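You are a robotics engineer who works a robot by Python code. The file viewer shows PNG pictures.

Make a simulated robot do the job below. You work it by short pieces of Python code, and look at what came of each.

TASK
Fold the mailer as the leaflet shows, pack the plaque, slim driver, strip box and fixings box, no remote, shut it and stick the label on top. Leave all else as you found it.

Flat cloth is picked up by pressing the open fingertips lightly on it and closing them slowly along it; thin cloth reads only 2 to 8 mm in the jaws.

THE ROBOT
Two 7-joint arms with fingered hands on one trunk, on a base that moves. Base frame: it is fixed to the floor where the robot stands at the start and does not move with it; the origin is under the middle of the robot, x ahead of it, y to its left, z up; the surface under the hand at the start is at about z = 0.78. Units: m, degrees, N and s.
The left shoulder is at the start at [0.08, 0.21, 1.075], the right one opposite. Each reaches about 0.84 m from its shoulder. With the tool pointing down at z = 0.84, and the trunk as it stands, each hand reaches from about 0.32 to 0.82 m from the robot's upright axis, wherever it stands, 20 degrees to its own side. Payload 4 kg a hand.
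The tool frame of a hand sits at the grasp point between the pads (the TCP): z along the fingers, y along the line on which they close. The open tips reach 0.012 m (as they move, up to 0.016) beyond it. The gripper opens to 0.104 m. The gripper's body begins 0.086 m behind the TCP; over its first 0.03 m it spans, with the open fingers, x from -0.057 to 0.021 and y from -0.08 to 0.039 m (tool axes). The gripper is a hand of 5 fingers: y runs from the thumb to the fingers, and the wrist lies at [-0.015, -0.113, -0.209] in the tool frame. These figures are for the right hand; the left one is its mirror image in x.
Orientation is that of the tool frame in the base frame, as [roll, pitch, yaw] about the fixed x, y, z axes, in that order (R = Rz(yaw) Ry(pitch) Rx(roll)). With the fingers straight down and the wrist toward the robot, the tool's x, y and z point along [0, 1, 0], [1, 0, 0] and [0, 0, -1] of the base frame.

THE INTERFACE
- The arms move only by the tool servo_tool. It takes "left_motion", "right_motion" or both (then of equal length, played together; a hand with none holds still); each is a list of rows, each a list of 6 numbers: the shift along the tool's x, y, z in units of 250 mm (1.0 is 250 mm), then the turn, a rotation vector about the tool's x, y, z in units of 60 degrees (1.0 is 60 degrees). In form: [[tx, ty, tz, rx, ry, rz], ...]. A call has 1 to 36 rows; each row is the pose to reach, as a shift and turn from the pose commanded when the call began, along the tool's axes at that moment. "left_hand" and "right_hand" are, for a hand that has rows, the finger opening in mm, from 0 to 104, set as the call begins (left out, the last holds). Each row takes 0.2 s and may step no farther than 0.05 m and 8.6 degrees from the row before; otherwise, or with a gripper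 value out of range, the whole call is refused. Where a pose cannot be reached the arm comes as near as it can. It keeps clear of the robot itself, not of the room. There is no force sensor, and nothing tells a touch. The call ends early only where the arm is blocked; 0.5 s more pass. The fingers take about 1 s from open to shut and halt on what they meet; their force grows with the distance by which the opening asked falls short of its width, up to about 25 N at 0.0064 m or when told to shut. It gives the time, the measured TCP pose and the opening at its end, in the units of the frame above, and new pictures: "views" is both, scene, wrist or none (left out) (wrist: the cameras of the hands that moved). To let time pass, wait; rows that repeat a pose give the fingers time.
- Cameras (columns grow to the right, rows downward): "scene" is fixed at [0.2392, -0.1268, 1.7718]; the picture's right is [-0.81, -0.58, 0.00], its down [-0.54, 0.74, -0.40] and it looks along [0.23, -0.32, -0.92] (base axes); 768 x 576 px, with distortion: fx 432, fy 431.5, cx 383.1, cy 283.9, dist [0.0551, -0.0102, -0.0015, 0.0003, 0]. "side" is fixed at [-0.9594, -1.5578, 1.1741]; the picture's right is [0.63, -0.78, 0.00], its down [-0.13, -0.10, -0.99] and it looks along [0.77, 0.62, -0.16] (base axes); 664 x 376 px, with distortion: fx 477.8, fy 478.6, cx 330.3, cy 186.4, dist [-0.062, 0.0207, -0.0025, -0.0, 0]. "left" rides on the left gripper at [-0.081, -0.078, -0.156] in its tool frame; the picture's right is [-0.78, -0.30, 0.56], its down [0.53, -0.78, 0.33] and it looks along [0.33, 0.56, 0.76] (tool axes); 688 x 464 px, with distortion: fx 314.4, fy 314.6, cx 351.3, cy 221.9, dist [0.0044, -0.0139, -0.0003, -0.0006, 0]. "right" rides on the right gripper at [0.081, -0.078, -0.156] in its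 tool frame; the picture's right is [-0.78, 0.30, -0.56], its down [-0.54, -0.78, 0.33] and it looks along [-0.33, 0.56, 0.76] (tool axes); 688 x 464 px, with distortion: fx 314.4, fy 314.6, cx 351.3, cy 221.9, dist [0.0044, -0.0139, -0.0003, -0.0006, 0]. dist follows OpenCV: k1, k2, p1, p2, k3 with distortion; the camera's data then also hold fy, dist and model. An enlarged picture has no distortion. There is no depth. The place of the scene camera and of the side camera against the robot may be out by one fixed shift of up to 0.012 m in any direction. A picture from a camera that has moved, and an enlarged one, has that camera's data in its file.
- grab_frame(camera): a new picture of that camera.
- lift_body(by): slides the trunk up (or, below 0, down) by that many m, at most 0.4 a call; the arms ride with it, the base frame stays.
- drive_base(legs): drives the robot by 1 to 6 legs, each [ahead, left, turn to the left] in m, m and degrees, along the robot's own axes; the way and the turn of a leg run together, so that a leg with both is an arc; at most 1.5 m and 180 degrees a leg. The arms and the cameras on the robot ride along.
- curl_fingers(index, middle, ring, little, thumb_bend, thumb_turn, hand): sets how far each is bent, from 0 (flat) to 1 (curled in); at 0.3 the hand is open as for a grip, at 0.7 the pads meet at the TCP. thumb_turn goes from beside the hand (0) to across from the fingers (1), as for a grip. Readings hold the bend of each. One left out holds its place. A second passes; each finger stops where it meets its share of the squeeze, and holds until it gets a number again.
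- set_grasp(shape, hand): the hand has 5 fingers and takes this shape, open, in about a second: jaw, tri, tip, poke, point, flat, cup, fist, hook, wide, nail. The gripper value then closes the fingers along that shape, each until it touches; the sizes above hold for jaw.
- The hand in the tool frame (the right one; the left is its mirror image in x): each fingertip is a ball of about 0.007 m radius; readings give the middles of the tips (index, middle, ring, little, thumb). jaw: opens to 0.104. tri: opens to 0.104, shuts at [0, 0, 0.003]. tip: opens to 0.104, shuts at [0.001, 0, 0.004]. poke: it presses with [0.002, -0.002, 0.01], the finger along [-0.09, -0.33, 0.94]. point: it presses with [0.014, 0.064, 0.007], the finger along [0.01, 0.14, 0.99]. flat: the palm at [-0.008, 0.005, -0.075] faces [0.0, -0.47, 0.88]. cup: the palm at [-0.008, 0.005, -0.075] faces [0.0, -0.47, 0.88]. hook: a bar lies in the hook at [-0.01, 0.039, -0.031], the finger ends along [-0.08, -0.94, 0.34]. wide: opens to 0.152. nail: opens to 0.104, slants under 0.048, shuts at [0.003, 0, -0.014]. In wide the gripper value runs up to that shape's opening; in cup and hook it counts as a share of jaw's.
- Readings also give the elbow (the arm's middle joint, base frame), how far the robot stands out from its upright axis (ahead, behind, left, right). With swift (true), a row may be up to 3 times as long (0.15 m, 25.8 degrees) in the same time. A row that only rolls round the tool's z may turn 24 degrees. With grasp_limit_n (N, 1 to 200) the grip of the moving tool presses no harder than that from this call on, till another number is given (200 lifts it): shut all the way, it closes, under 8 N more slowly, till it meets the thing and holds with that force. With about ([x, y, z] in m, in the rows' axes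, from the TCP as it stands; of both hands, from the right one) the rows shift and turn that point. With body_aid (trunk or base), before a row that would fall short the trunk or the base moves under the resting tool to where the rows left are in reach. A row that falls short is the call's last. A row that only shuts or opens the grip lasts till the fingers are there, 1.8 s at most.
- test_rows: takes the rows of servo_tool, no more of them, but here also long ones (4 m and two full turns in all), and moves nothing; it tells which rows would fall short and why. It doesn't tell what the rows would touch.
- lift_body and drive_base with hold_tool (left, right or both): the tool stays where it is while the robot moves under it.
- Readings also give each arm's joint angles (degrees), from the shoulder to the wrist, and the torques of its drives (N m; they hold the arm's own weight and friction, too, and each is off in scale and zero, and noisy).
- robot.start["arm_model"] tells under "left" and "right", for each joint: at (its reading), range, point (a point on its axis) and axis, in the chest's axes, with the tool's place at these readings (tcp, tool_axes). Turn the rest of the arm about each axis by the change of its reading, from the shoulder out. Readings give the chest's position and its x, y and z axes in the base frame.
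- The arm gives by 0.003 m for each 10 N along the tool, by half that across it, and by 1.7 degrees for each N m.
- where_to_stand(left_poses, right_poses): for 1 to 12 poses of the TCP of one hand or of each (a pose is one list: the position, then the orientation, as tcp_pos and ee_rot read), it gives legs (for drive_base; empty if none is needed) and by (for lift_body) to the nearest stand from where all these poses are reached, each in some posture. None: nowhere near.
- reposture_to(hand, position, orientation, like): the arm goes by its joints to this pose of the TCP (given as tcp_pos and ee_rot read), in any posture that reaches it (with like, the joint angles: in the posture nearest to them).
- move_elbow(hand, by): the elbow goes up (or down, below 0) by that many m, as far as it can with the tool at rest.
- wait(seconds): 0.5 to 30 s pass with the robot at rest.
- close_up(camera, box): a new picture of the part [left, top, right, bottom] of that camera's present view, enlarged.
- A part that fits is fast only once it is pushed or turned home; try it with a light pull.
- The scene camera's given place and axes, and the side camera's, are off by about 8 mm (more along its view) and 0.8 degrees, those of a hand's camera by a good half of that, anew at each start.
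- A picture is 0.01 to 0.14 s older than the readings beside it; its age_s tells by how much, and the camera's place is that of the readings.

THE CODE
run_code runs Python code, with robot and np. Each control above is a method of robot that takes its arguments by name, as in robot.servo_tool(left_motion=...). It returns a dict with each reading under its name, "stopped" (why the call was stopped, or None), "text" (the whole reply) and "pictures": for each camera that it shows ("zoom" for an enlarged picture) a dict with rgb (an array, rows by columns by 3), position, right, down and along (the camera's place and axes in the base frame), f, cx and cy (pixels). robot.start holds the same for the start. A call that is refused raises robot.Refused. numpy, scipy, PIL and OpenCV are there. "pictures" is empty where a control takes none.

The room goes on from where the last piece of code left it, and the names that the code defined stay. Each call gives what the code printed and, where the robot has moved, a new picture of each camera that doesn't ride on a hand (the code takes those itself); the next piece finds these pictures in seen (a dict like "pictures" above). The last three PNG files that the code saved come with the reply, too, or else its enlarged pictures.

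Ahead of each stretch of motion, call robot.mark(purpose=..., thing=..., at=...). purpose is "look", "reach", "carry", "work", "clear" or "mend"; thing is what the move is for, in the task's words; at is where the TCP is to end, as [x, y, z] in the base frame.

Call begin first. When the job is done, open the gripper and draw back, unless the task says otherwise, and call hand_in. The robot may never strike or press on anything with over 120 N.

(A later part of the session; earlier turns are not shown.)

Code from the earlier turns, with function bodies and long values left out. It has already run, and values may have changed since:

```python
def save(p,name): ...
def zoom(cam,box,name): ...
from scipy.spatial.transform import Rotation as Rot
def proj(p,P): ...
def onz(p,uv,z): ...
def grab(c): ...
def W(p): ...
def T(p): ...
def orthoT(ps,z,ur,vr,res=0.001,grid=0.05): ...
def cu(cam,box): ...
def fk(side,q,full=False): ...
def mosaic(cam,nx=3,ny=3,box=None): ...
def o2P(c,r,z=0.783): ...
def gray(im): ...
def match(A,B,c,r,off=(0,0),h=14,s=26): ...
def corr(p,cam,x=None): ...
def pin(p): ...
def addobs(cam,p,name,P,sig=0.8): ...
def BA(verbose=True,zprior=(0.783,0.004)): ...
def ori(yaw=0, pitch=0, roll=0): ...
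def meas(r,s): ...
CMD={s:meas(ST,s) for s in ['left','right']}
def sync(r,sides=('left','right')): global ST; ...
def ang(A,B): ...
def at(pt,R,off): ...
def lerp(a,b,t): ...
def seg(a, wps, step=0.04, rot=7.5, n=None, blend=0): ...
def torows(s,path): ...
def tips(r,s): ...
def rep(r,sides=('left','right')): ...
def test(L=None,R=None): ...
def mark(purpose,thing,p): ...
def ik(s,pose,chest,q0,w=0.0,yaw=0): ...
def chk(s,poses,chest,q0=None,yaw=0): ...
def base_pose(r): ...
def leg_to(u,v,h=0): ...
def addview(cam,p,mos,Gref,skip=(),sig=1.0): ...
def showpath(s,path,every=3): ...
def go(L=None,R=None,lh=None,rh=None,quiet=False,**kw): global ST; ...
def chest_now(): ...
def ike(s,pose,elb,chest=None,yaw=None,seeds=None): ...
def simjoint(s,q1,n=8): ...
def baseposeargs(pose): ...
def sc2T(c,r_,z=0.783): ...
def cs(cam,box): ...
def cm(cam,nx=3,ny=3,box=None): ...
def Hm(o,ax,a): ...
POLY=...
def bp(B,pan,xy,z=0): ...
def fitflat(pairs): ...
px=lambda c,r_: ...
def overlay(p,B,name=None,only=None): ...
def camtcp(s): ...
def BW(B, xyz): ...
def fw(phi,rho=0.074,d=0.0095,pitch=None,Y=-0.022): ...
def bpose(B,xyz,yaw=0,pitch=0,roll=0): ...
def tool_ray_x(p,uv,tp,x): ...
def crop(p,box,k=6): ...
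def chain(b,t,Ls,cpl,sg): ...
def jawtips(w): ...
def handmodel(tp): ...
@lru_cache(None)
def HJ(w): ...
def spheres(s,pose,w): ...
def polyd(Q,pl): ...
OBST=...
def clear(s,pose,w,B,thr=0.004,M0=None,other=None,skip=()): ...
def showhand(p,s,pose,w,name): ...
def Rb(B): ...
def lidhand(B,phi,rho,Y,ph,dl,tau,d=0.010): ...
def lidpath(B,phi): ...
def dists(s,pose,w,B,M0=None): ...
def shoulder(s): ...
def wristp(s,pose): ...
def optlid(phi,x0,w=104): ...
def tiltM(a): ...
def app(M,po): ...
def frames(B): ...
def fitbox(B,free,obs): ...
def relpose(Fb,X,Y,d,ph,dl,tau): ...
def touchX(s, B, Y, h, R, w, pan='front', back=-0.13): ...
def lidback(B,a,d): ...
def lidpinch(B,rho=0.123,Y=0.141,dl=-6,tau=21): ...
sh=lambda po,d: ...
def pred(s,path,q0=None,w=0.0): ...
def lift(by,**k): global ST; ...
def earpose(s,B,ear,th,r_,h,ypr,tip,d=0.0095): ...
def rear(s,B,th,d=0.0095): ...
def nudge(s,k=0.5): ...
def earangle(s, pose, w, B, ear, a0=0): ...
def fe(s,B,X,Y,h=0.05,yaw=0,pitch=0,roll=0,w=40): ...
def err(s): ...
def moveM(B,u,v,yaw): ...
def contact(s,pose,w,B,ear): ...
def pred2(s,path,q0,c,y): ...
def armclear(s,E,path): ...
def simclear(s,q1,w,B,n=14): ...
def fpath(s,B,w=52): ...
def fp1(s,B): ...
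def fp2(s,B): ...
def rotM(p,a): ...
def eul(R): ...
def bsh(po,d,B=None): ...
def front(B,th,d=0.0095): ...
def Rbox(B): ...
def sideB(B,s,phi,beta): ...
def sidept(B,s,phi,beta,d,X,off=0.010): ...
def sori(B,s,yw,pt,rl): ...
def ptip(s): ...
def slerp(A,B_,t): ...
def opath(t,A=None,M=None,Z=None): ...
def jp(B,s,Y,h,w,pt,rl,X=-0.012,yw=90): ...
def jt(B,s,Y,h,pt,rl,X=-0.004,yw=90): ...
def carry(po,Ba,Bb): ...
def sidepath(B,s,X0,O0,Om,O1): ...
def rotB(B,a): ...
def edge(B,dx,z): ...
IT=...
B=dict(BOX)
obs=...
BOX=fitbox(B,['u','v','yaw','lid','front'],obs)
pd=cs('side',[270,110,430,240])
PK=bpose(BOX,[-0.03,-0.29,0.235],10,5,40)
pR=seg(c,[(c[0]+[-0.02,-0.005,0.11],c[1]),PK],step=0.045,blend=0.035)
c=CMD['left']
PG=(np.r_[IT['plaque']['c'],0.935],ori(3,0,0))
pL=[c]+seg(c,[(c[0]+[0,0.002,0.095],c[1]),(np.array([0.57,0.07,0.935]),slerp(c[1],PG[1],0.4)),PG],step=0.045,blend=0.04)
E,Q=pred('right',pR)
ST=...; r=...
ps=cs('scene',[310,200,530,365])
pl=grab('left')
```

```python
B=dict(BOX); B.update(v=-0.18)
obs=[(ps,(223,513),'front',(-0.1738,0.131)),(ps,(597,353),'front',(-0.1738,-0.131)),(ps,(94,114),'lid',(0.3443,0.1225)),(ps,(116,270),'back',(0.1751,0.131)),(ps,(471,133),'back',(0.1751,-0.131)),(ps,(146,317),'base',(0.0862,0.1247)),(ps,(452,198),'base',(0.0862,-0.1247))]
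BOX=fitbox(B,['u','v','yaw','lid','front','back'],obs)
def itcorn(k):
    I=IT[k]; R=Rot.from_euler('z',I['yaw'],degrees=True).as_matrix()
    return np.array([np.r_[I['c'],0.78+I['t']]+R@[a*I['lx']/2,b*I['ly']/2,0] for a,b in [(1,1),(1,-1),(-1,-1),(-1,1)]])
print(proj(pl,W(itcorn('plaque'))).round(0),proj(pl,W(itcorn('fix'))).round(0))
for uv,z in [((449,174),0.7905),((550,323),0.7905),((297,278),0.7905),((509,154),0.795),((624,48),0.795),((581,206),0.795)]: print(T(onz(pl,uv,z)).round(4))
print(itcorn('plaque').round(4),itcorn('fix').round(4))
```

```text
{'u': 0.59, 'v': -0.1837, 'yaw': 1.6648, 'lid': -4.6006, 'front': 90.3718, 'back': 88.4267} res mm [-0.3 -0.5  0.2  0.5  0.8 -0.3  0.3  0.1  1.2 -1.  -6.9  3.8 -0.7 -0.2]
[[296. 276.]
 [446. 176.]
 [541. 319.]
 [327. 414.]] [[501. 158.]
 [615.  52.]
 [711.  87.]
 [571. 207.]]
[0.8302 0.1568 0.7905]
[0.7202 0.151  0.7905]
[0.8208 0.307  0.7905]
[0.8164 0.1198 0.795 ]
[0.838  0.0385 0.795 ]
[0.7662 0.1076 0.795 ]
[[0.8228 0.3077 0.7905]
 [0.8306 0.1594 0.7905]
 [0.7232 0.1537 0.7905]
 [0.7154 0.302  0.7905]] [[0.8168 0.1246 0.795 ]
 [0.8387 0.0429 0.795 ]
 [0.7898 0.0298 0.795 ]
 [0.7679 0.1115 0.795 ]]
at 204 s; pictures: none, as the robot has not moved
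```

```python
g=(np.array([0.7715,0.2265,0.7892]),ori(3,0,0))
r=go(L=[lerp(CMD['left'],g,0.55),lerp(CMD['left'],g,0.9),g],lh=127,quiet=True); print(tips(ST,'left').round(4))
r=go(L=[g],lh=0); print(tips(ST,'left').round(4),r['left_fingertips'])
pl=grab('left'); save(pl,'a.png')
```

```text
[[0.8438 0.2251 0.7937]
 [0.8429 0.2428 0.7925]
 [0.8424 0.2586 0.7967]
 [0.8381 0.2748 0.8182]
 [0.6995 0.223  0.7957]]
t 206.5 stopped None
left tcp [0.7721 0.2298 0.7924] err mm [0.6 3.3 3.2] deg 0.42 w 0.0985 elbow [0.44  0.03  0.999]
   q [11.0, 45.1, 56.9, 58.4, -11.0, -59.5, -46.0] tq [0.91, 11.07, -2.26, 3.91, 0.22, 0.44, 0.04]
[[0.8294 0.2272 0.7902]
 [0.8295 0.2433 0.7889]
 [0.8279 0.2607 0.7929]
 [0.8222 0.2752 0.8097]
 [0.7104 0.2264 0.7918]] [[-0.0055, 0.0571, 0.0021], [0.0105, 0.058, 0.0035], [0.028, 0.0573, -0.0004], [0.0429, 0.0523, -0.0171], [-0.0003, -0.0618, 0.0007]]
at 207 s; pictures: scene, side, a.png
```

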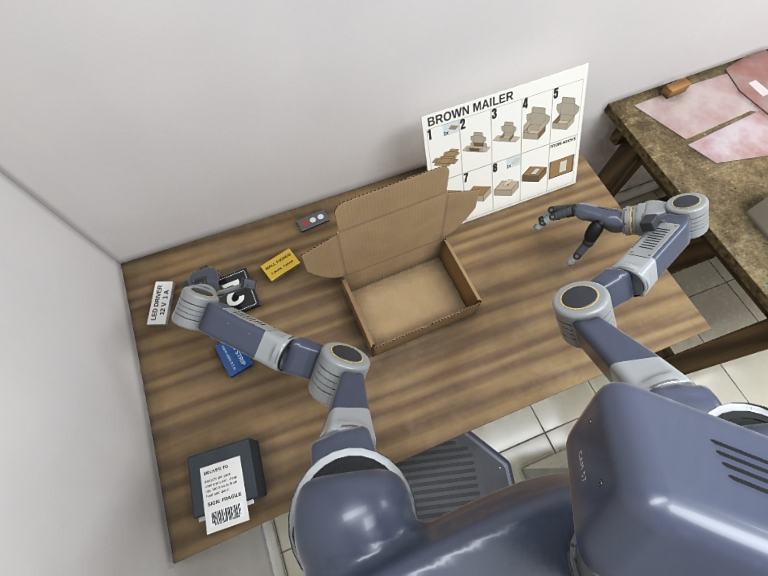

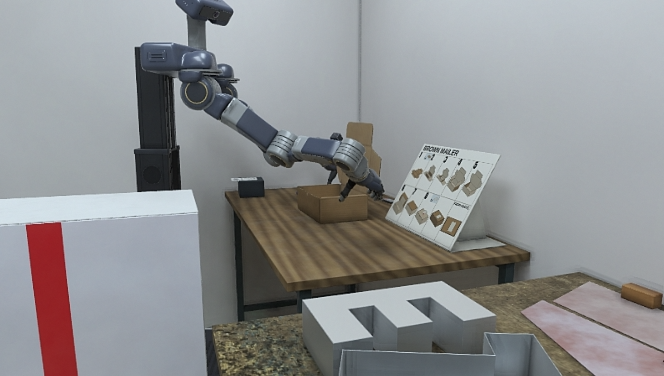

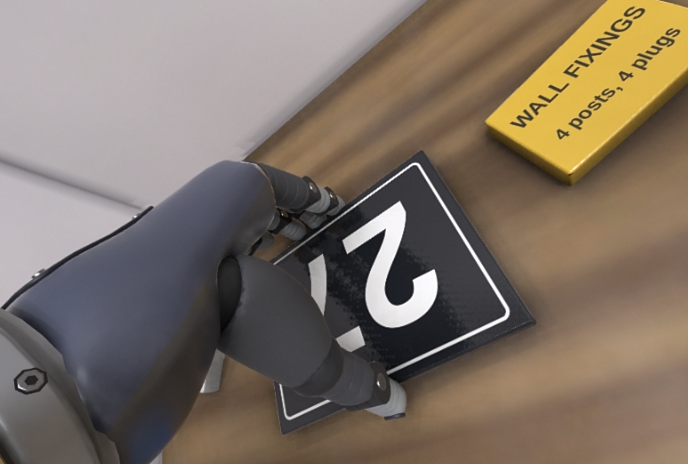

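```python
p1=zoom('left',[330,350,460,438],'a.png'); p2=cs('side',[305,175,385,220]); save(p2,'b.png')
for uv,z in [((420,150),0.7905),((535,321),0.7905),((282,433),0.7905)]: print(T(onz(pl,uv,z)).round(4))
```

```text
[0.8281 0.1573 0.7905]
[0.7171 0.1499 0.7905]
[0.7096 0.3009 0.7905]
at 207 s; pictures: a.png, b.png
```

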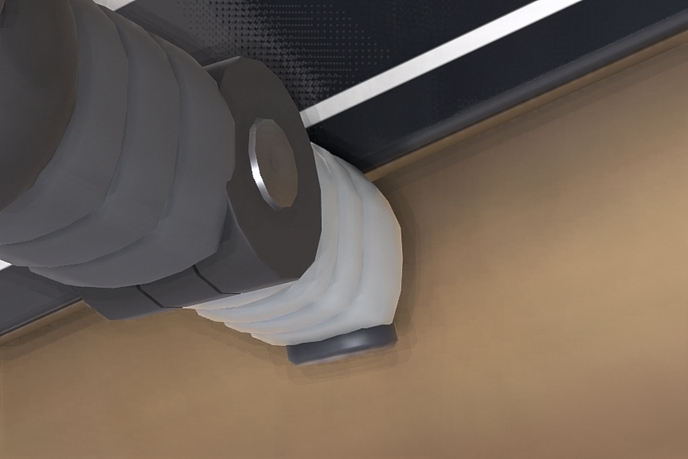

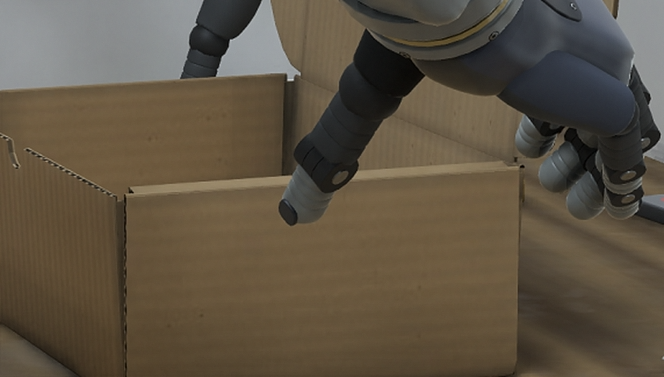

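```python
mark('carry','plaque',BW(BOX,[0.004,-0.035,0.012]))
g=CMD['left']
r=go(L=[(g[0]+[0,0,0.008],g[1]),(g[0]+[-0.001,0,0.022],g[1]),(g[0]+[-0.004,0,0.042],g[1])]); print(r['left_fingertips'])
pl=grab('left'); save(pl,'a.png')
```

```text
t 207.7 stopped None
left tcp [0.7672 0.2285 0.8307] err mm [-0.3  2.  -0.5] deg 0.2 w 0.0185 elbow [0.441 0.026 1.001]
   q [9.4, 46.1, 55.8, 65.7, -11.7, -66.6, -44.6] tq [0.64, 13.03, -2.68, 4.47, 0.53, 0.57, -0.03]
[[-0.0056, 0.0153, 0.004], [0.0108, 0.0193, 0.0045], [0.0279, 0.0438, 0.0003], [0.0429, 0.03, -0.0128], [0.0, -0.0141, 0.0032]]
at 208 s; pictures: scene, side, a.png
```

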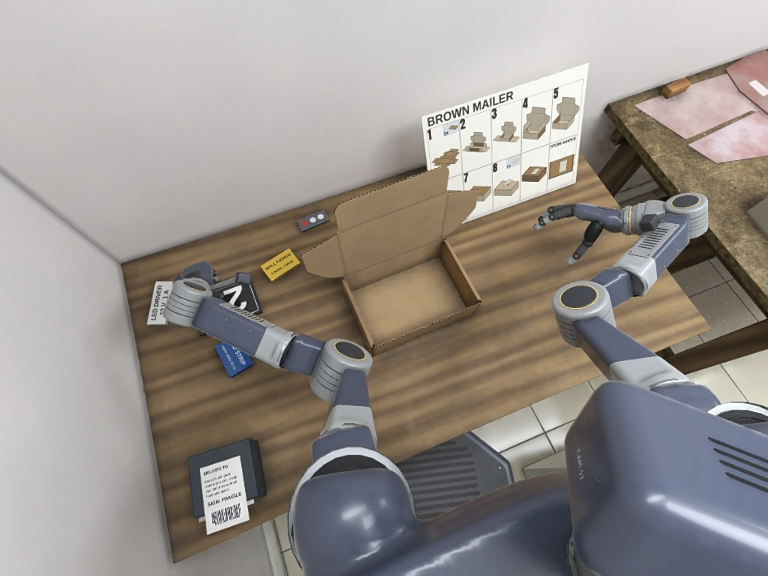

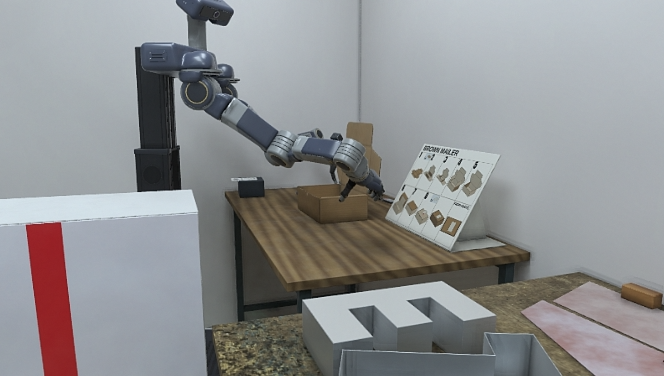

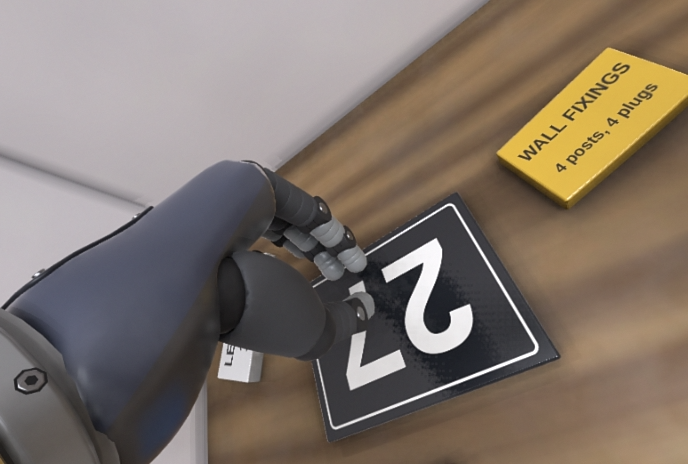

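```python
for z in [0.7905,0.793]:
    C=np.array([T(onz(pl,uv,z)) for uv in [(456,192),(559,358),(330,441)]]); print(z,C.round(4)[:,:2].tolist(),np.linalg.norm(C[0]-C[1]).round(4),np.linalg.norm(C[2]-C[1]).round(4),(C[0]+C[2]).round(4)/2,np.degrees(np.arctan2(*(C[0]-C[1])[[1,0]])))
pc=(C[0]+C[2])/2; yw=float(np.degrees(np.arctan2(*(C[0]-C[1])[[1,0]])))
g=(np.array([pc[0]+0.001,pc[1]-0.003,0.7848]),ori(yw,1.3,1.5))
mark('mend','plaque',g[0])
c=CMD['left']
r=go(L=[lerp(c,g,0.1),lerp(c,g,0.25),lerp(c,g,0.4),lerp(c,g,0.55),lerp(c,g,0.7),lerp(c,g,0.9),g],lh=124,quiet=True); print(tips(ST,'left').round(4))
pl=grab('left'); save(pl,'a.png')
```

```text
0.7905 [[0.8092, 0.1543], [0.6981, 0.1511], [0.6939, 0.3003]] 0.1111 0.1492 [0.75155 0.22735 0.7905 ] 1.667459120328317
0.793 [[0.8077, 0.1542], [0.6981, 0.151], [0.6939, 0.2983]] 0.1097 0.1474 [0.75085 0.22625 0.793  ] 1.6674591203283153
[[0.8206 0.2201 0.7885]
 [0.8214 0.2373 0.7888]
 [0.8227 0.2536 0.7913]
 [0.818  0.268  0.8132]
 [0.6823 0.2223 0.7874]]
at 210 s; pictures: scene, side, a.png
```

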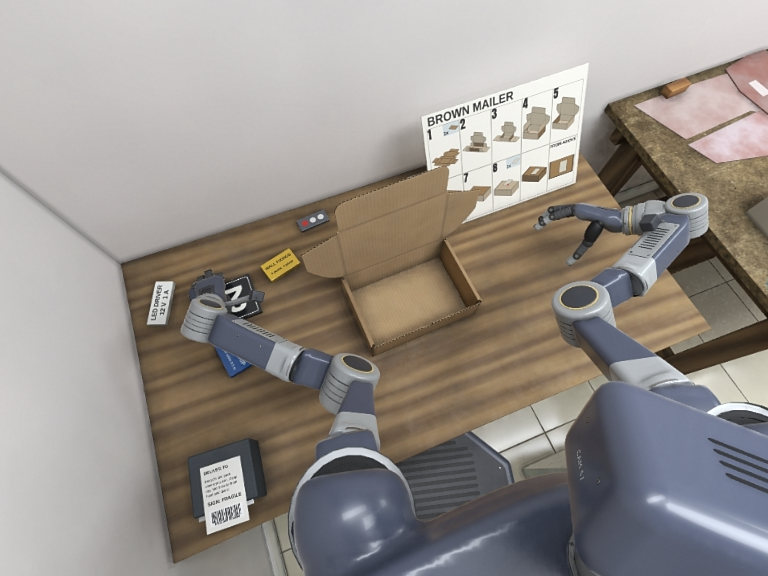

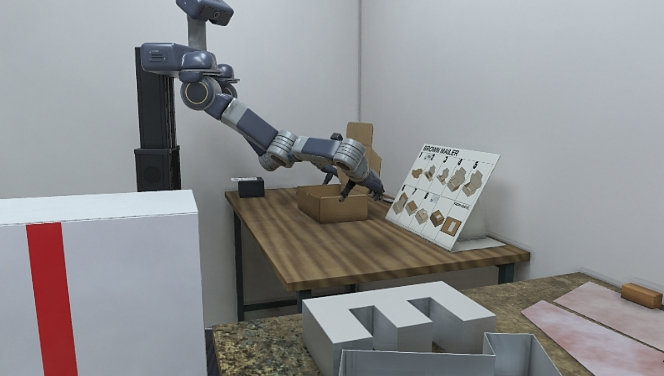

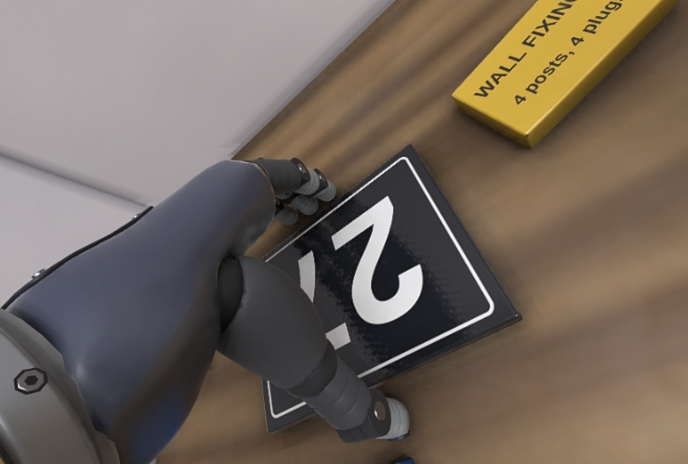

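```python
r=go(L=[g],lh=0,grasp_limit_n=18); print(tips(ST,'left').round(4),r['left_fingertips'])
pl=grab('left'); save(pl,'a.png')
```

```text
t 211.1 stopped None
left tcp [0.7547 0.2233 0.7874] err mm [2.8 0.1 2.6] deg 0.45 w 0.1092 elbow [0.42  0.019 0.981]
   q [7.3, 40.4, 58.4, 65.0, -6.7, -60.1, -48.9] tq [0.3, 8.17, -1.46, 3.65, 0.01, 0.05, -0.13]
[[0.8171 0.2196 0.7879]
 [0.8174 0.2357 0.7873]
 [0.8127 0.2533 0.7901]
 [0.8083 0.2674 0.8087]
 [0.6901 0.2211 0.7857]] [[-0.0055, 0.0623, 0.0012], [0.0105, 0.063, 0.0023], [0.0283, 0.0589, -0.0001], [0.0431, 0.0555, -0.0184], [-0.0003, -0.0646, -0.0002]]
at 211 s; pictures: scene, side, a.png
```

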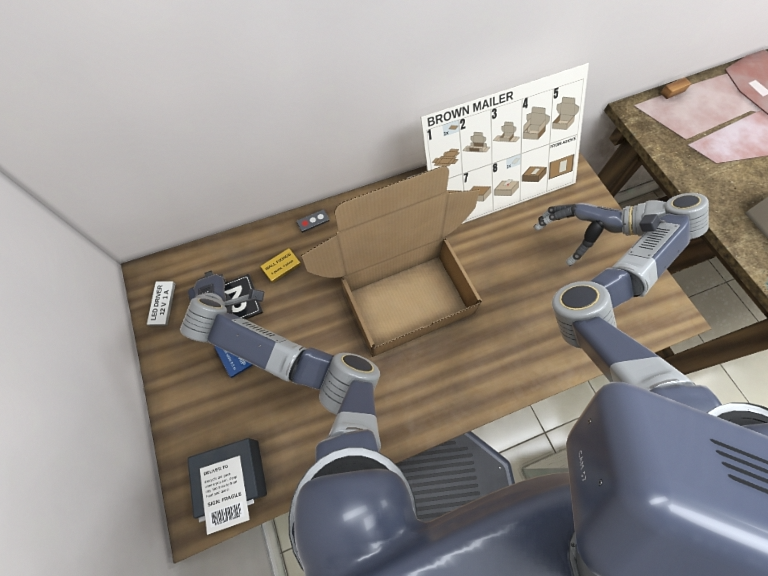

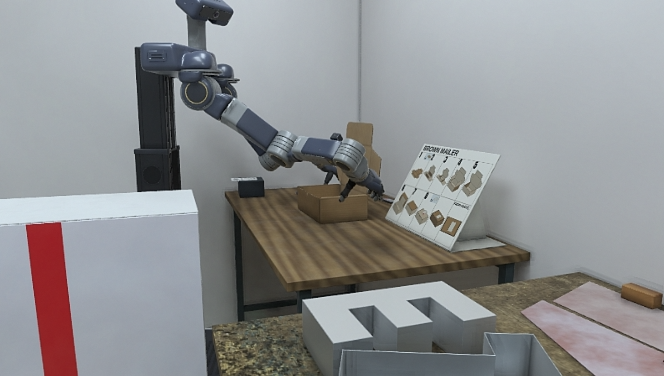

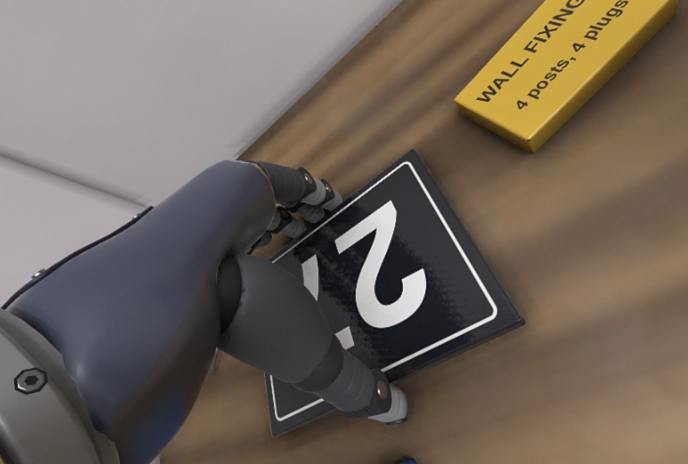

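```python
g1=(g[0]+[0,0,0.003],g[1])
r=go(L=[g1,g1],lh=0,grasp_limit_n=20); print(tips(ST,'left').round(4),r['left_fingertips'])
tp=np.array(r['left_fingertips']); gap=tp[:2,1].mean()-tp[4,1]; print(gap)
```

```text
t 212.0 stopped None
left tcp [0.7528 0.2239 0.7882] err mm [1.  0.7 0.4] deg 0.22 w 0.1009 elbow [0.419 0.022 0.985]
   q [7.4, 40.6, 58.2, 65.2, -7.0, -60.7, -48.7] tq [0.98, 10.93, -2.57, 4.12, 0.3, 0.51, 0.03]
[[0.814  0.2192 0.7889]
 [0.8135 0.2372 0.7867]
 [0.8119 0.2536 0.7904]
 [0.8067 0.268  0.809 ]
 [0.6927 0.2218 0.7862]] [[-0.0065, 0.061, 0.0004], [0.0114, 0.061, 0.0031], [0.028, 0.0599, -0.0001], [0.0431, 0.0555, -0.0184], [-0.0004, -0.0602, 0.0007]]
0.1212
at 212 s; pictures: scene, side
```

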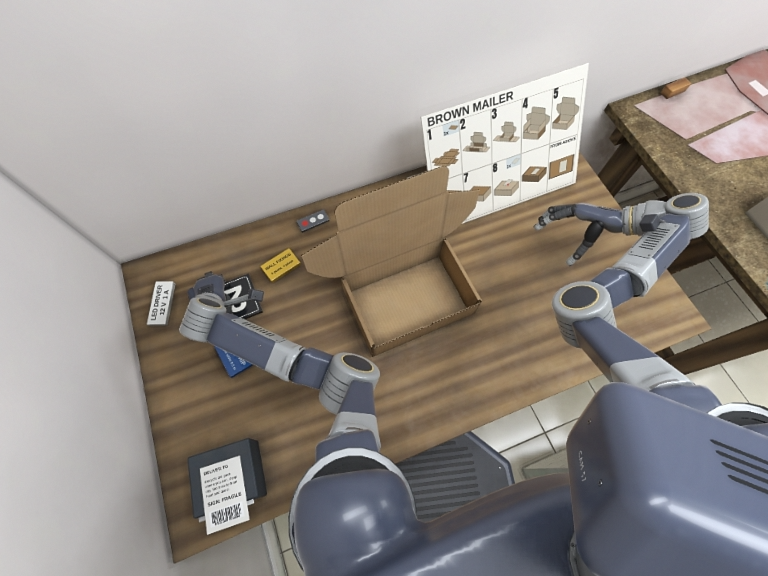

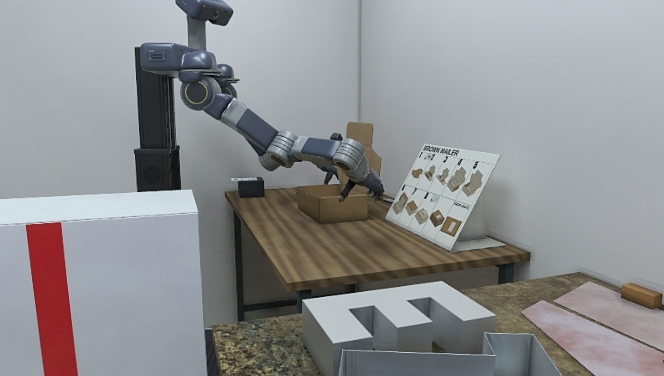

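```python
mark('carry','plaque',BW(BOX,[0.004,-0.035,0.008]))
g=CMD['left']
r=go(L=[(g[0]+[0,0,z],g[1]) for z in [0.005,0.013,0.023,0.035]]); print(r['left_fingertips'])
pl=grab('left'); save(pl,'a.png')
```

```text
t 213.2 stopped None
left tcp [0.7519 0.2238 0.8234] err mm [0.1 0.6 0.6] deg 0.1 w 0.1009 elbow [0.423 0.017 0.99 ]
   q [6.7, 42.2, 56.9, 70.3, -8.4, -66.4, -47.0] tq [0.85, 12.85, -2.94, 5.18, 0.58, 0.71, -0.01]
[[-0.0065, 0.061, 0.0004], [0.0114, 0.061, 0.0031], [0.0267, 0.0605, 0.0003], [0.0431, 0.0555, -0.0184], [-0.0012, -0.0597, 0.0007]]
at 213 s; pictures: scene, side, a.png
```

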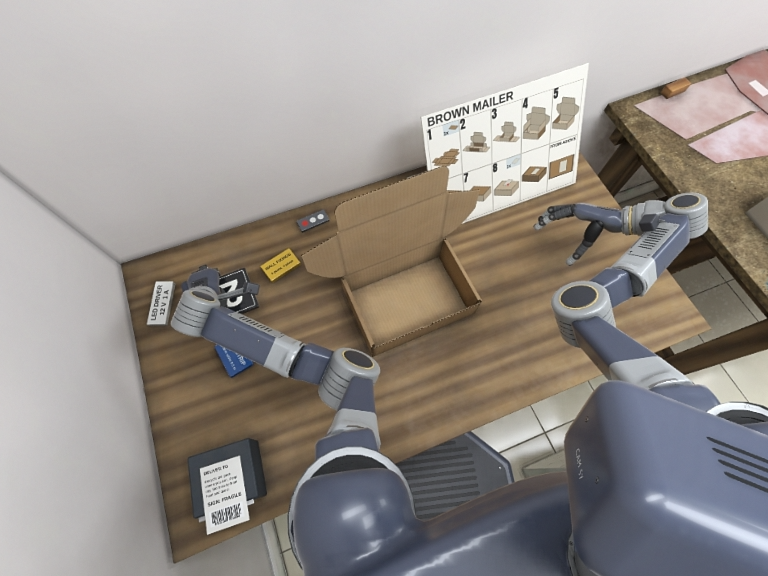

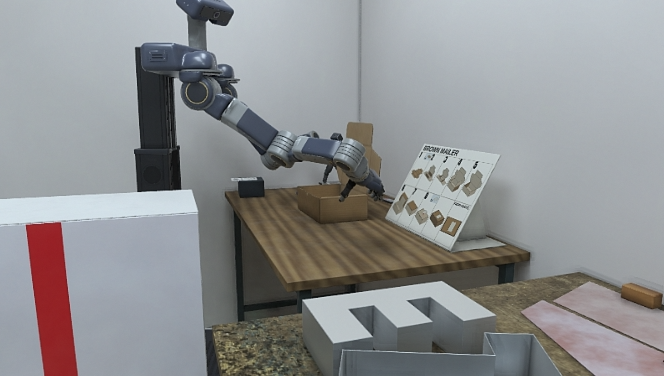

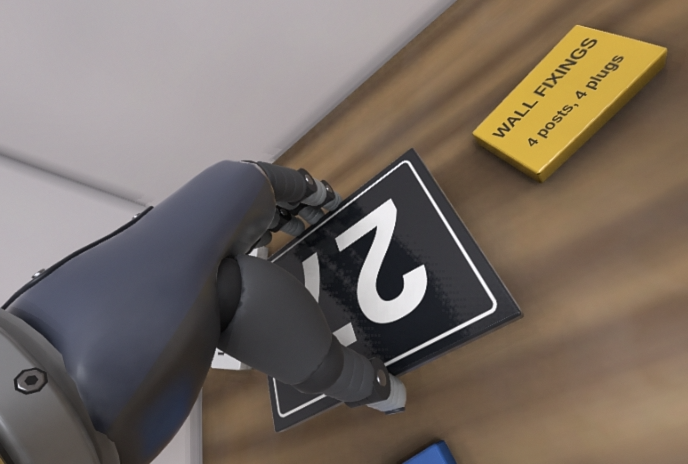

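```python
C=np.array([T(onz(pl,uv,0.8277)) for uv in [(413,148),(521,315),(276,432)]]); pc=(C[0]+C[2])/2
y1=np.degrees(np.arctan2(*(C[0]-C[1])[[1,0]])); y2=np.degrees(np.arctan2(*(C[2]-C[1])[[1,0]]))-90; print(pc.round(4),y1,y2,np.linalg.norm(C[0]-C[1]),np.linalg.norm(C[2]-C[1]))
def place(cmd,m,c,yaw,tgt,tyaw,dz):
    # move the held thing from centre c / yaw (as measured, with hand at m) to tgt / tyaw, dz higher
    Rz=Rot.from_euler('z',tyaw-yaw,degrees=True).as_matrix(); d=np.r_[m[0][:2]-np.asarray(c)[:2],0]
    return (np.r_[np.asarray(tgt)[:2],cmd[0][2]+dz]+Rz@d,Rz@cmd[1])
def itemclear(path,ref,c,yaw,lx,ly,zb,B):
    R=Rot.from_euler('z',yaw,degrees=True).as_matrix(); t=np.linspace(-.5,.5,15)
    P=np.array([[a*lx,b*ly,z] for z in (0,0.012) for a in t for b in t if abs(a)>.49 or abs(b)>.49])@R.T+np.r_[np.asarray(c)[:2],zb]; Pt=(P-ref[0])@ref[1]; out=[]
    for po in path:
        Q=po[0]+Pt@po[1].T; d={k:polyd((Q-M[:3,3])@M[:3,:3],POLY[k]).min() for k,M in frames(B).items() if k!='base'}; k=min(d,key=d.get); out.append('%s:%d'%(k,d[k]*1000))
    return out
pp=place(CMD['left'],meas(ST,'left'),pc,(y1+y2)/2,BW(BOX,[0.003,-0.033,0]),BOX['yaw']-90,-0.035+0.003)
c=CMD['left']
w1=(np.array([0.60,0.16,0.905]),slerp(c[1],pp[1],0.6)); w2=(np.array([0.572,0.05,0.91]),pp[1]); w3=bsh(pp,[-0.008,0,0.115]); w4=bsh(pp,[0,0,0.06]); w5=bsh(pp,[0,0,0.014])
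path=seg(c,[w1,w2,w3,w4,w5],step=0.04,blend=0.025)
print(itemclear(path,c,pc,(y1+y2)/2,0.108,0.149,0.815,BOX)); print([clear('left',po,118,BOX,0.012) for po in path])
E,Q=pred('left',path); print(np.c_[Q.round(0),E.round(2)][::3],armclear('left',E,path)); test(path)
```

```text
[0.75   0.2257 0.8277] 2.266170037735339 2.265566376436368 0.10784087285163693 0.1476015198675191
['fL:162', 'fL:147', 'fL:124', 'fL:106', 'fL:98', 'fL:103', 'fL:111', 'fL:105', 'fL:86', 'fL:62', 'fL:37', 'fL:27', 'sL:27', 'lid:26', 'lid:25', 'lid:24', 'lid:24', 'lid:23', 'front:13', 'back:11', 'back:9']
['', '', '', '', '', '', '', '', '', '', '', '', '', '', '', '', '', '', '', 'middleM/iR:11 middleT/iR:11', 'thumbT/base:10 middleM/iR:11 middleT/iR:11']
[[   6.     40.     57.     75.     -3.    -73.    -54.      0.      0.42    0.02    0.98]
 [   8.     36.     55.     87.      7.    -96.    -72.      0.      0.4     0.03    0.97]
 [  21.     29.     36.     95.     24.   -115.    -78.      0.      0.37    0.07    0.95]
 [  50.     26.    -12.     96.     49.   -115.    -72.      0.      0.33    0.13    0.94]
 [  46.     27.    -27.     98.     56.   -112.    -69.      0.      0.34    0.13    0.94]
 [  31.     29.    -33.     97.     52.    -99.    -55.      0.      0.36    0.11    0.95]
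 [  16.     33.    -36.     85.     48.    -85.    -46.      0.      0.39    0.08    0.96]] {'crate': np.float64(0.523), 'wallL': np.float64(0.139), 'holder': np.float64(0.062), 'table': np.float64(0.094)}
every row is in reach
left fingertips at the last pose, as now bent (base frame): [[0.349, -0.549, 0.804], [0.363, -0.558, 0.803], [0.378, -0.565, 0.806], [0.394, -0.568, 0.824], [0.416, -0.448, 0.802]]
at 213 s; pictures: scene, side
```

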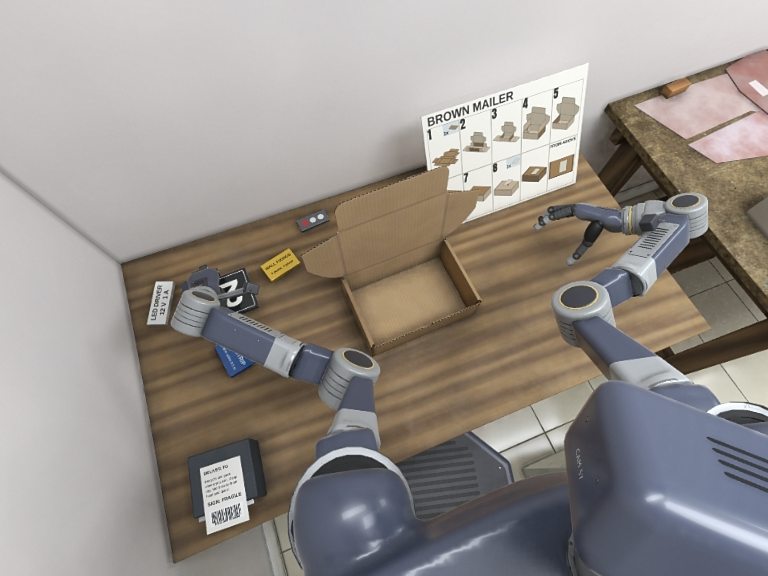

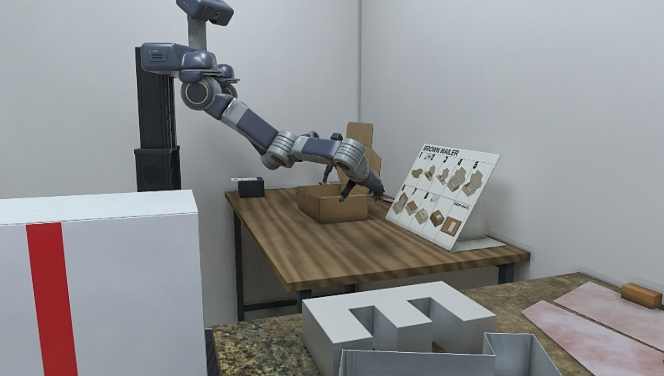

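```python
w1=(np.array([0.61,0.15,0.90]),slerp(c[1],pp[1],0.3)); w2=(np.array([0.555,0.0,0.905]),slerp(c[1],pp[1],0.62)); w3=bsh(pp,[-0.008,0.005,0.112]); w4=bsh(pp,[0,0,0.06]); w5=bsh(pp,[0,0,0.014])
path=seg(c,[w1,w2,w3,w4,w5],step=0.04,blend=0.025)
ic=itemclear(path,c,pc,(y1+y2)/2,0.108,0.149,0.815,BOX); print(ic); print([clear('left',po,118,BOX,0.01) for po in path])
E,Q=pred('left',path); print(np.c_[Q.round(0),E.round(2)][::2],armclear('left',E,path))
if np.abs(Q[:,5]).max()<113 and min(int(x.split(':')[1]) for x in ic)>=8:
    r=go(L=path); pl=grab('left'); save(pl,'a.png'); ps=cs('scene',[310,200,530,365]); save(ps,'b.png')
```

```text
['fL:151', 'fL:124', 'fL:93', 'fL:77', 'fL:79', 'oL:51', 'sL:25', 'sL:21', 'sL:22', 'sL:21', 'sL:21', 'lid:21', 'lid:21', 'front:13', 'back:11', 'back:9']
['', '', '', '', '', '', '', '', '', '', '', '', '', '', '', 'thumbT/base:10']
[[   3.     38.     57.     80.     -3.    -75.    -52.      0.      0.41    0.01    0.98]
 [  -1.     31.     58.     96.      6.    -92.    -59.      0.      0.37    0.01    0.96]
 [  -6.     25.     59.    109.     14.   -105.    -62.      0.      0.34    0.      0.94]
 [ -17.     18.     57.    114.     21.   -107.    -61.      0.      0.3     0.      0.93]
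 [ -26.     16.     51.    115.     23.   -107.    -59.      0.      0.28    0.      0.93]
 [ -31.     23.     44.    107.     20.   -106.    -61.      0.      0.3    -0.02    0.94]
 [ -33.     31.     38.     94.     18.   -104.    -65.      0.      0.32   -0.05    0.95]
 [ -34.     31.     37.     81.     19.    -94.    -72.      0.      0.32   -0.05    0.95]] {'crate': np.float64(0.413), 'wallL': np.float64(0.173), 'holder': np.float64(0.157), 'table': np.float64(0.082)}
t 216.9 stopped None
left tcp [ 0.5925 -0.2185  0.8042] err mm [ 0.4 -0.  -0.6] deg 0.36 w 0.101 elbow [ 0.308 -0.048  0.949]
   q [-35.3, 29.1, 40.2, 76.3, 18.3, -88.4, -75.8] tq [0.83, 10.64, -1.3, 6.18, 1.09, 0.28, -0.05]
at 217 s; pictures: scene, side, a.png, b.png
```

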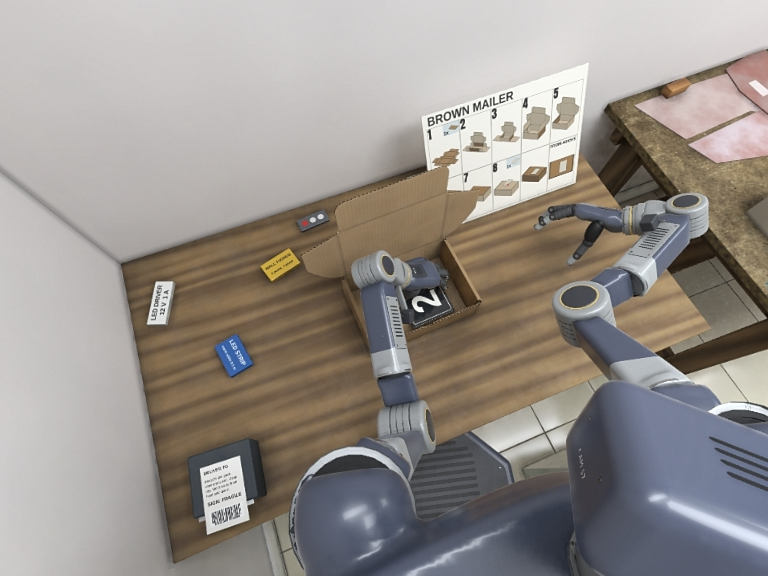

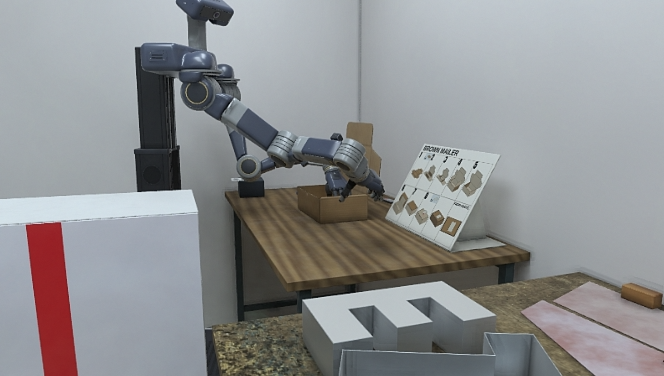

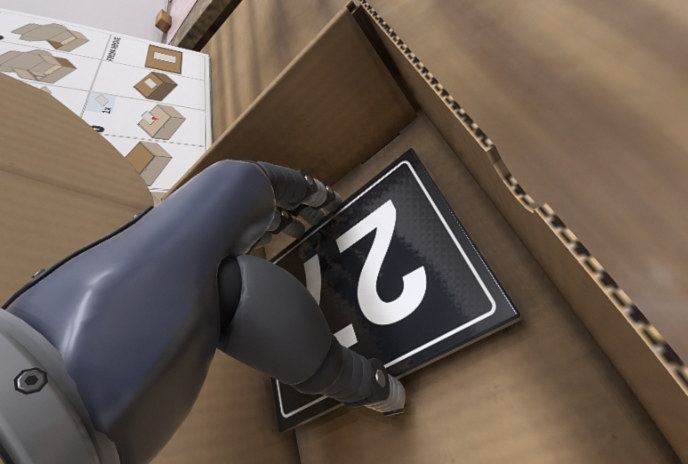

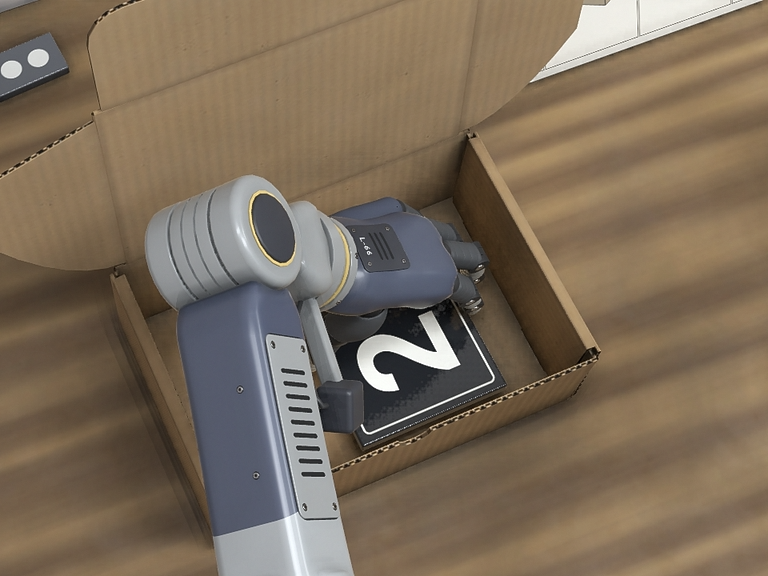

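```python
r=go(L=[bsh(pp,[0,0,0.005]),pp],quiet=True)
r=go(L=[pp],lh=116,quiet=True)
I=IT['driver']; ax=np.array([np.cos(np.radians(I['yaw'])),np.sin(np.radians(I['yaw'])),0])
gd=(np.r_[I['c'],0.7915]+ax*0.008,ori(67,3,-12))
print(clear('left',gd,54,None,0.012))
c=CMD['left']; pre=(gd[0]+[-0.008,-0.006,0.04],gd[1])
w1=bsh(c,[-0.004,0,0.108]); w2=(np.array([0.565,0.03,0.915]),slerp(c[1],gd[1],0.45)); w3=(np.array([0.66,0.25,0.89]),slerp(c[1],gd[1],0.8))
path=[bsh(c,[0,0,0.02]),bsh(c,[0,0,0.055]),bsh(c,[-0.002,0,0.09])]; path+=seg(path[-1],[w1,w2,w3,pre],step=0.045,rot=8.2,blend=0.02)
print([clear('left',po,116,BOX,0.012) for po in path[:16]]); print([clear('left',po,54,BOX,0.012) for po in path[14:]])
E,Q=pred('left',path+[gd]); print(np.c_[Q.round(0),E.round(2)][::3],Q[-1].round(0),armclear('left',E,path)); test(path+[gd])
```

```text
indexT/table:4 middleT/table:0 ringT/table:0 littleT/table:9 thumbT/table:-1 middleP/wallL:5 middleM/wallL:5 ringP/wallL:4 ringM/wallL:4 ringT/wallL:10 littleT/wallL:12
['middleM/iR:12 middleT/iR:12', 'middleM/iR:12 middleT/iR:12', '', '', '', '', '', '', '', '', '', '', '', '', '', '']
['', '', '', '', '', '', '', '', 'middleP/wallL:11 middleM/wallL:11 ringP/wallL:10 ringM/wallL:10']
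[[ -35.     29.     40.     77.     18.    -89.    -75.      0.      0.31   -0.05    0.95]
 [ -36.     32.     40.     92.     16.   -102.    -65.      0.      0.32   -0.06    0.96]
 [ -38.     20.     50.    110.     19.    -98.    -51.      0.      0.28   -0.02    0.93]
 [ -39.      6.     59.    121.     23.    -91.    -33.      0.      0.24    0.03    0.92]
 [ -33.      0.     64.    124.     21.    -84.    -19.      0.      0.22    0.06    0.92]
 [ -21.     15.     68.    114.      7.    -80.    -19.      0.      0.28    0.01    0.93]
 [  -6.     32.     65.     98.    -12.    -70.    -11.      0.      0.37   -0.01    0.96]
 [  11.     50.     60.     61.    -42.    -49.     18.      0.      0.46    0.03    1.02]] [ 26.  56.  52.  30. -62. -38.  47.   0.] {'crate': np.float64(0.407), 'wallL': np.float64(0.13), 'holder': np.float64(0.145), 'table': np.float64(0.076)}
every row is in reach
left fingertips at the last pose, as now bent (base frame): [[0.942, -0.095, 0.797], [0.934, -0.08, 0.793], [0.924, -0.065, 0.793], [0.91, -0.053, 0.809], [0.832, -0.163, 0.791]]
at 220 s; pictures: scene, side
```

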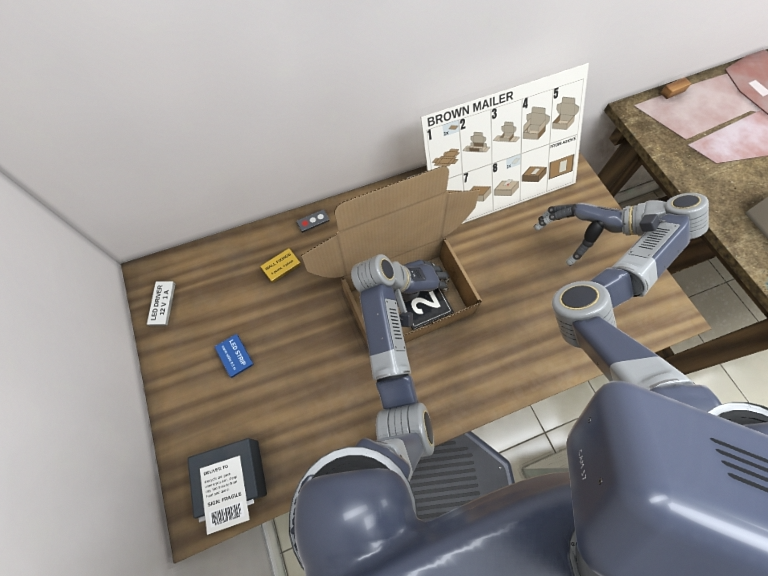

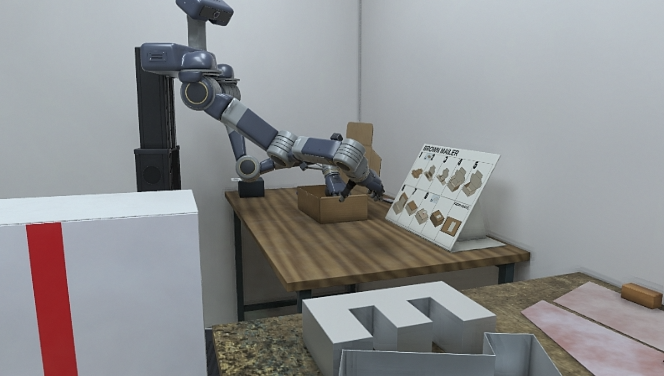

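```python
def armbox(s,E,path,B):
    out=1
    for e,po in zip(E,path):
        P=np.linspace(e,wristp(s,po),12); rr=np.r_[0.06,np.full(11,0.047)]
        out=min(out,min((polyd((P-M[:3,3])@M[:3,:3],POLY[k])-rr).min() for k,M in frames(B).items()))
    return round(out,3)
print(armbox('left',E,path,BOX))
mark('clear','plaque',path[3][0]); r=go(L=path[:4],quiet=True)
mark('reach','slim driver',gd[0]); r=go(L=path[4:],lh=56)
pl=grab('left'); save(pl,'a.png'); print(proj(pl,W(itcorn('driver'))).round(0),ST['left_fingertips'])
ps=cs('scene',[310,200,530,365]); overlay(ps,BOX,'b.png')
```

```text
0.047
t 225.8 stopped None
left tcp [0.8083 0.3645 0.832 ] err mm [0.8 5.7 0.5] deg 0.25 w 0.0559 elbow [0.484 0.062 1.051]
   q [20.2, 58.1, 60.9, 41.7, -59.8, -42.8, 35.6] tq [0.11, 13.95, -3.15, 4.81, -0.33, 0.76, -0.05]
[[424. 231.]
 [454. 281.]
 [308. 354.]
 [296. 300.]] [[-0.0061, 0.035, 0.0045], [0.0109, 0.0355, 0.0047], [0.0271, 0.0361, -0.0005], [0.0419, 0.0379, -0.0126], [-0.0002, -0.036, 0.0029]]
at 226 s; pictures: scene, side, a.png, b.png
```

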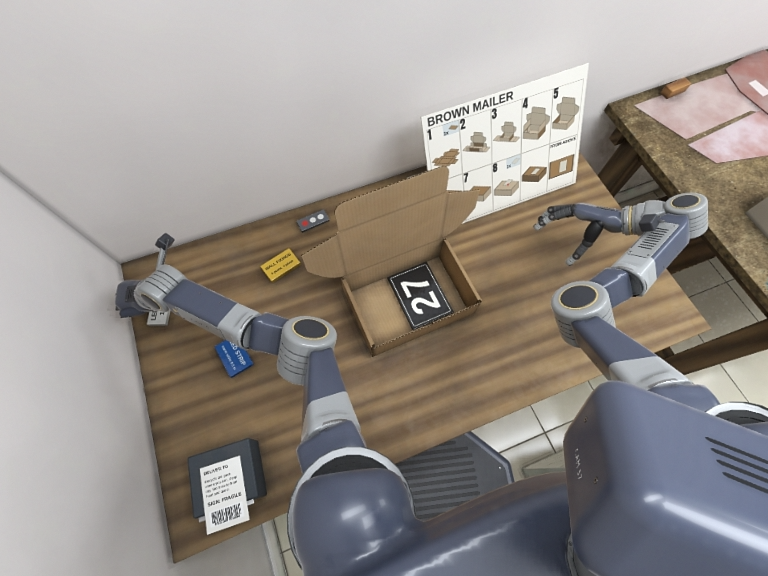

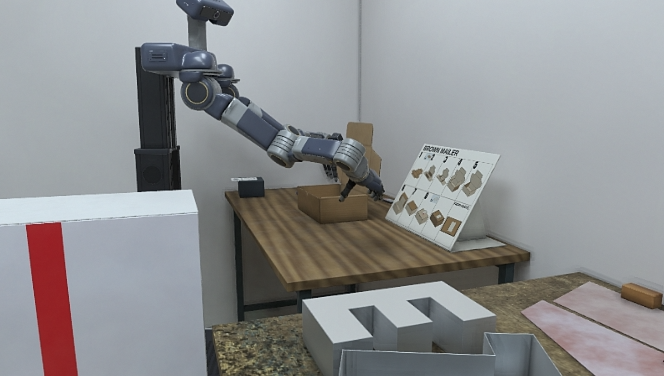

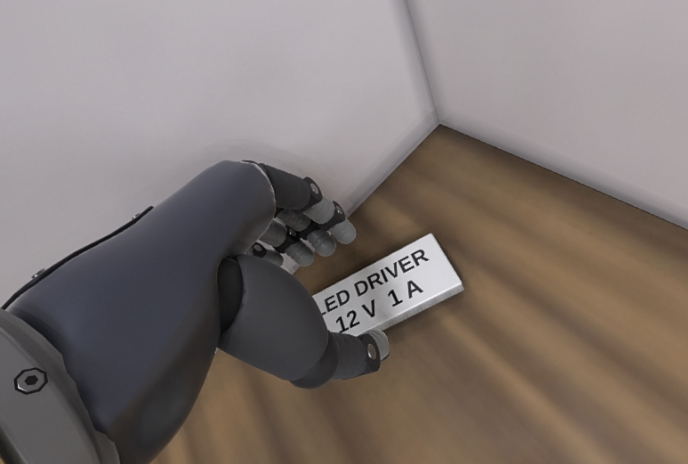

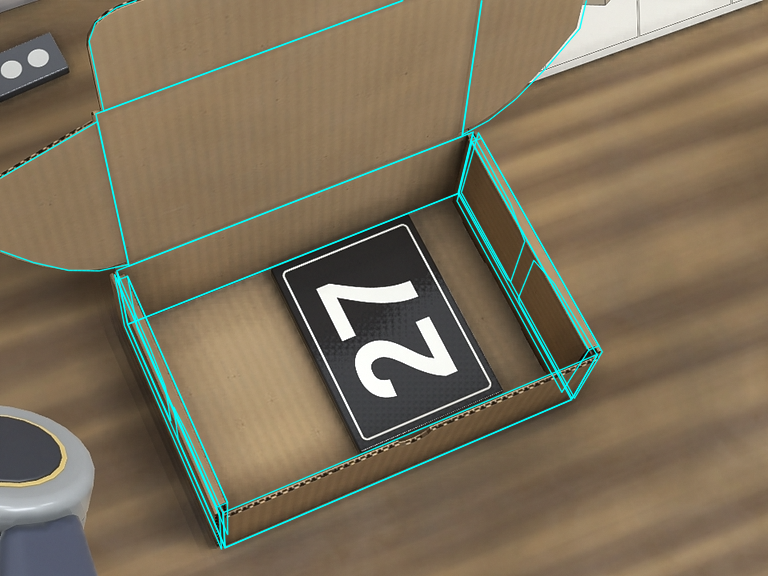

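```python
for uv in [(431,233),(461,283)]: print(T(onz(pl,uv,0.798)).round(4))
print(itcorn('driver').round(4))
gd=(gd[0]+[0,-0.003,-0.0005],gd[1])
r=go(L=[lerp(CMD['left'],gd,0.55),lerp(CMD['left'],gd,0.9),gd]); print(tips(ST,'left').round(4))
save(grab('left'),'a.png')
```

```text
[0.8675 0.363  0.798 ]
[0.8529 0.3252 0.798 ]
[[0.8658 0.3678 0.798 ]
 [0.8513 0.3294 0.798 ]
 [0.7502 0.3674 0.798 ]
 [0.7647 0.4058 0.798 ]]
t 226.7 stopped None
left tcp [0.8144 0.3636 0.794 ] err mm [-1.1  1.9  3. ] deg 0.25 w 0.056 elbow [0.482 0.086 1.046]
   q [25.0, 57.4, 57.8, 31.0, -64.7, -37.8, 44.6] tq [0.76, 13.25, -1.98, 3.16, -0.41, 0.52, -0.11]
[[0.8345 0.3933 0.7926]
 [0.8195 0.4004 0.7889]
 [0.8041 0.4075 0.7907]
 [0.789  0.4154 0.7996]
 [0.8011 0.3304 0.7894]]
at 227 s; pictures: scene, side, a.png
```

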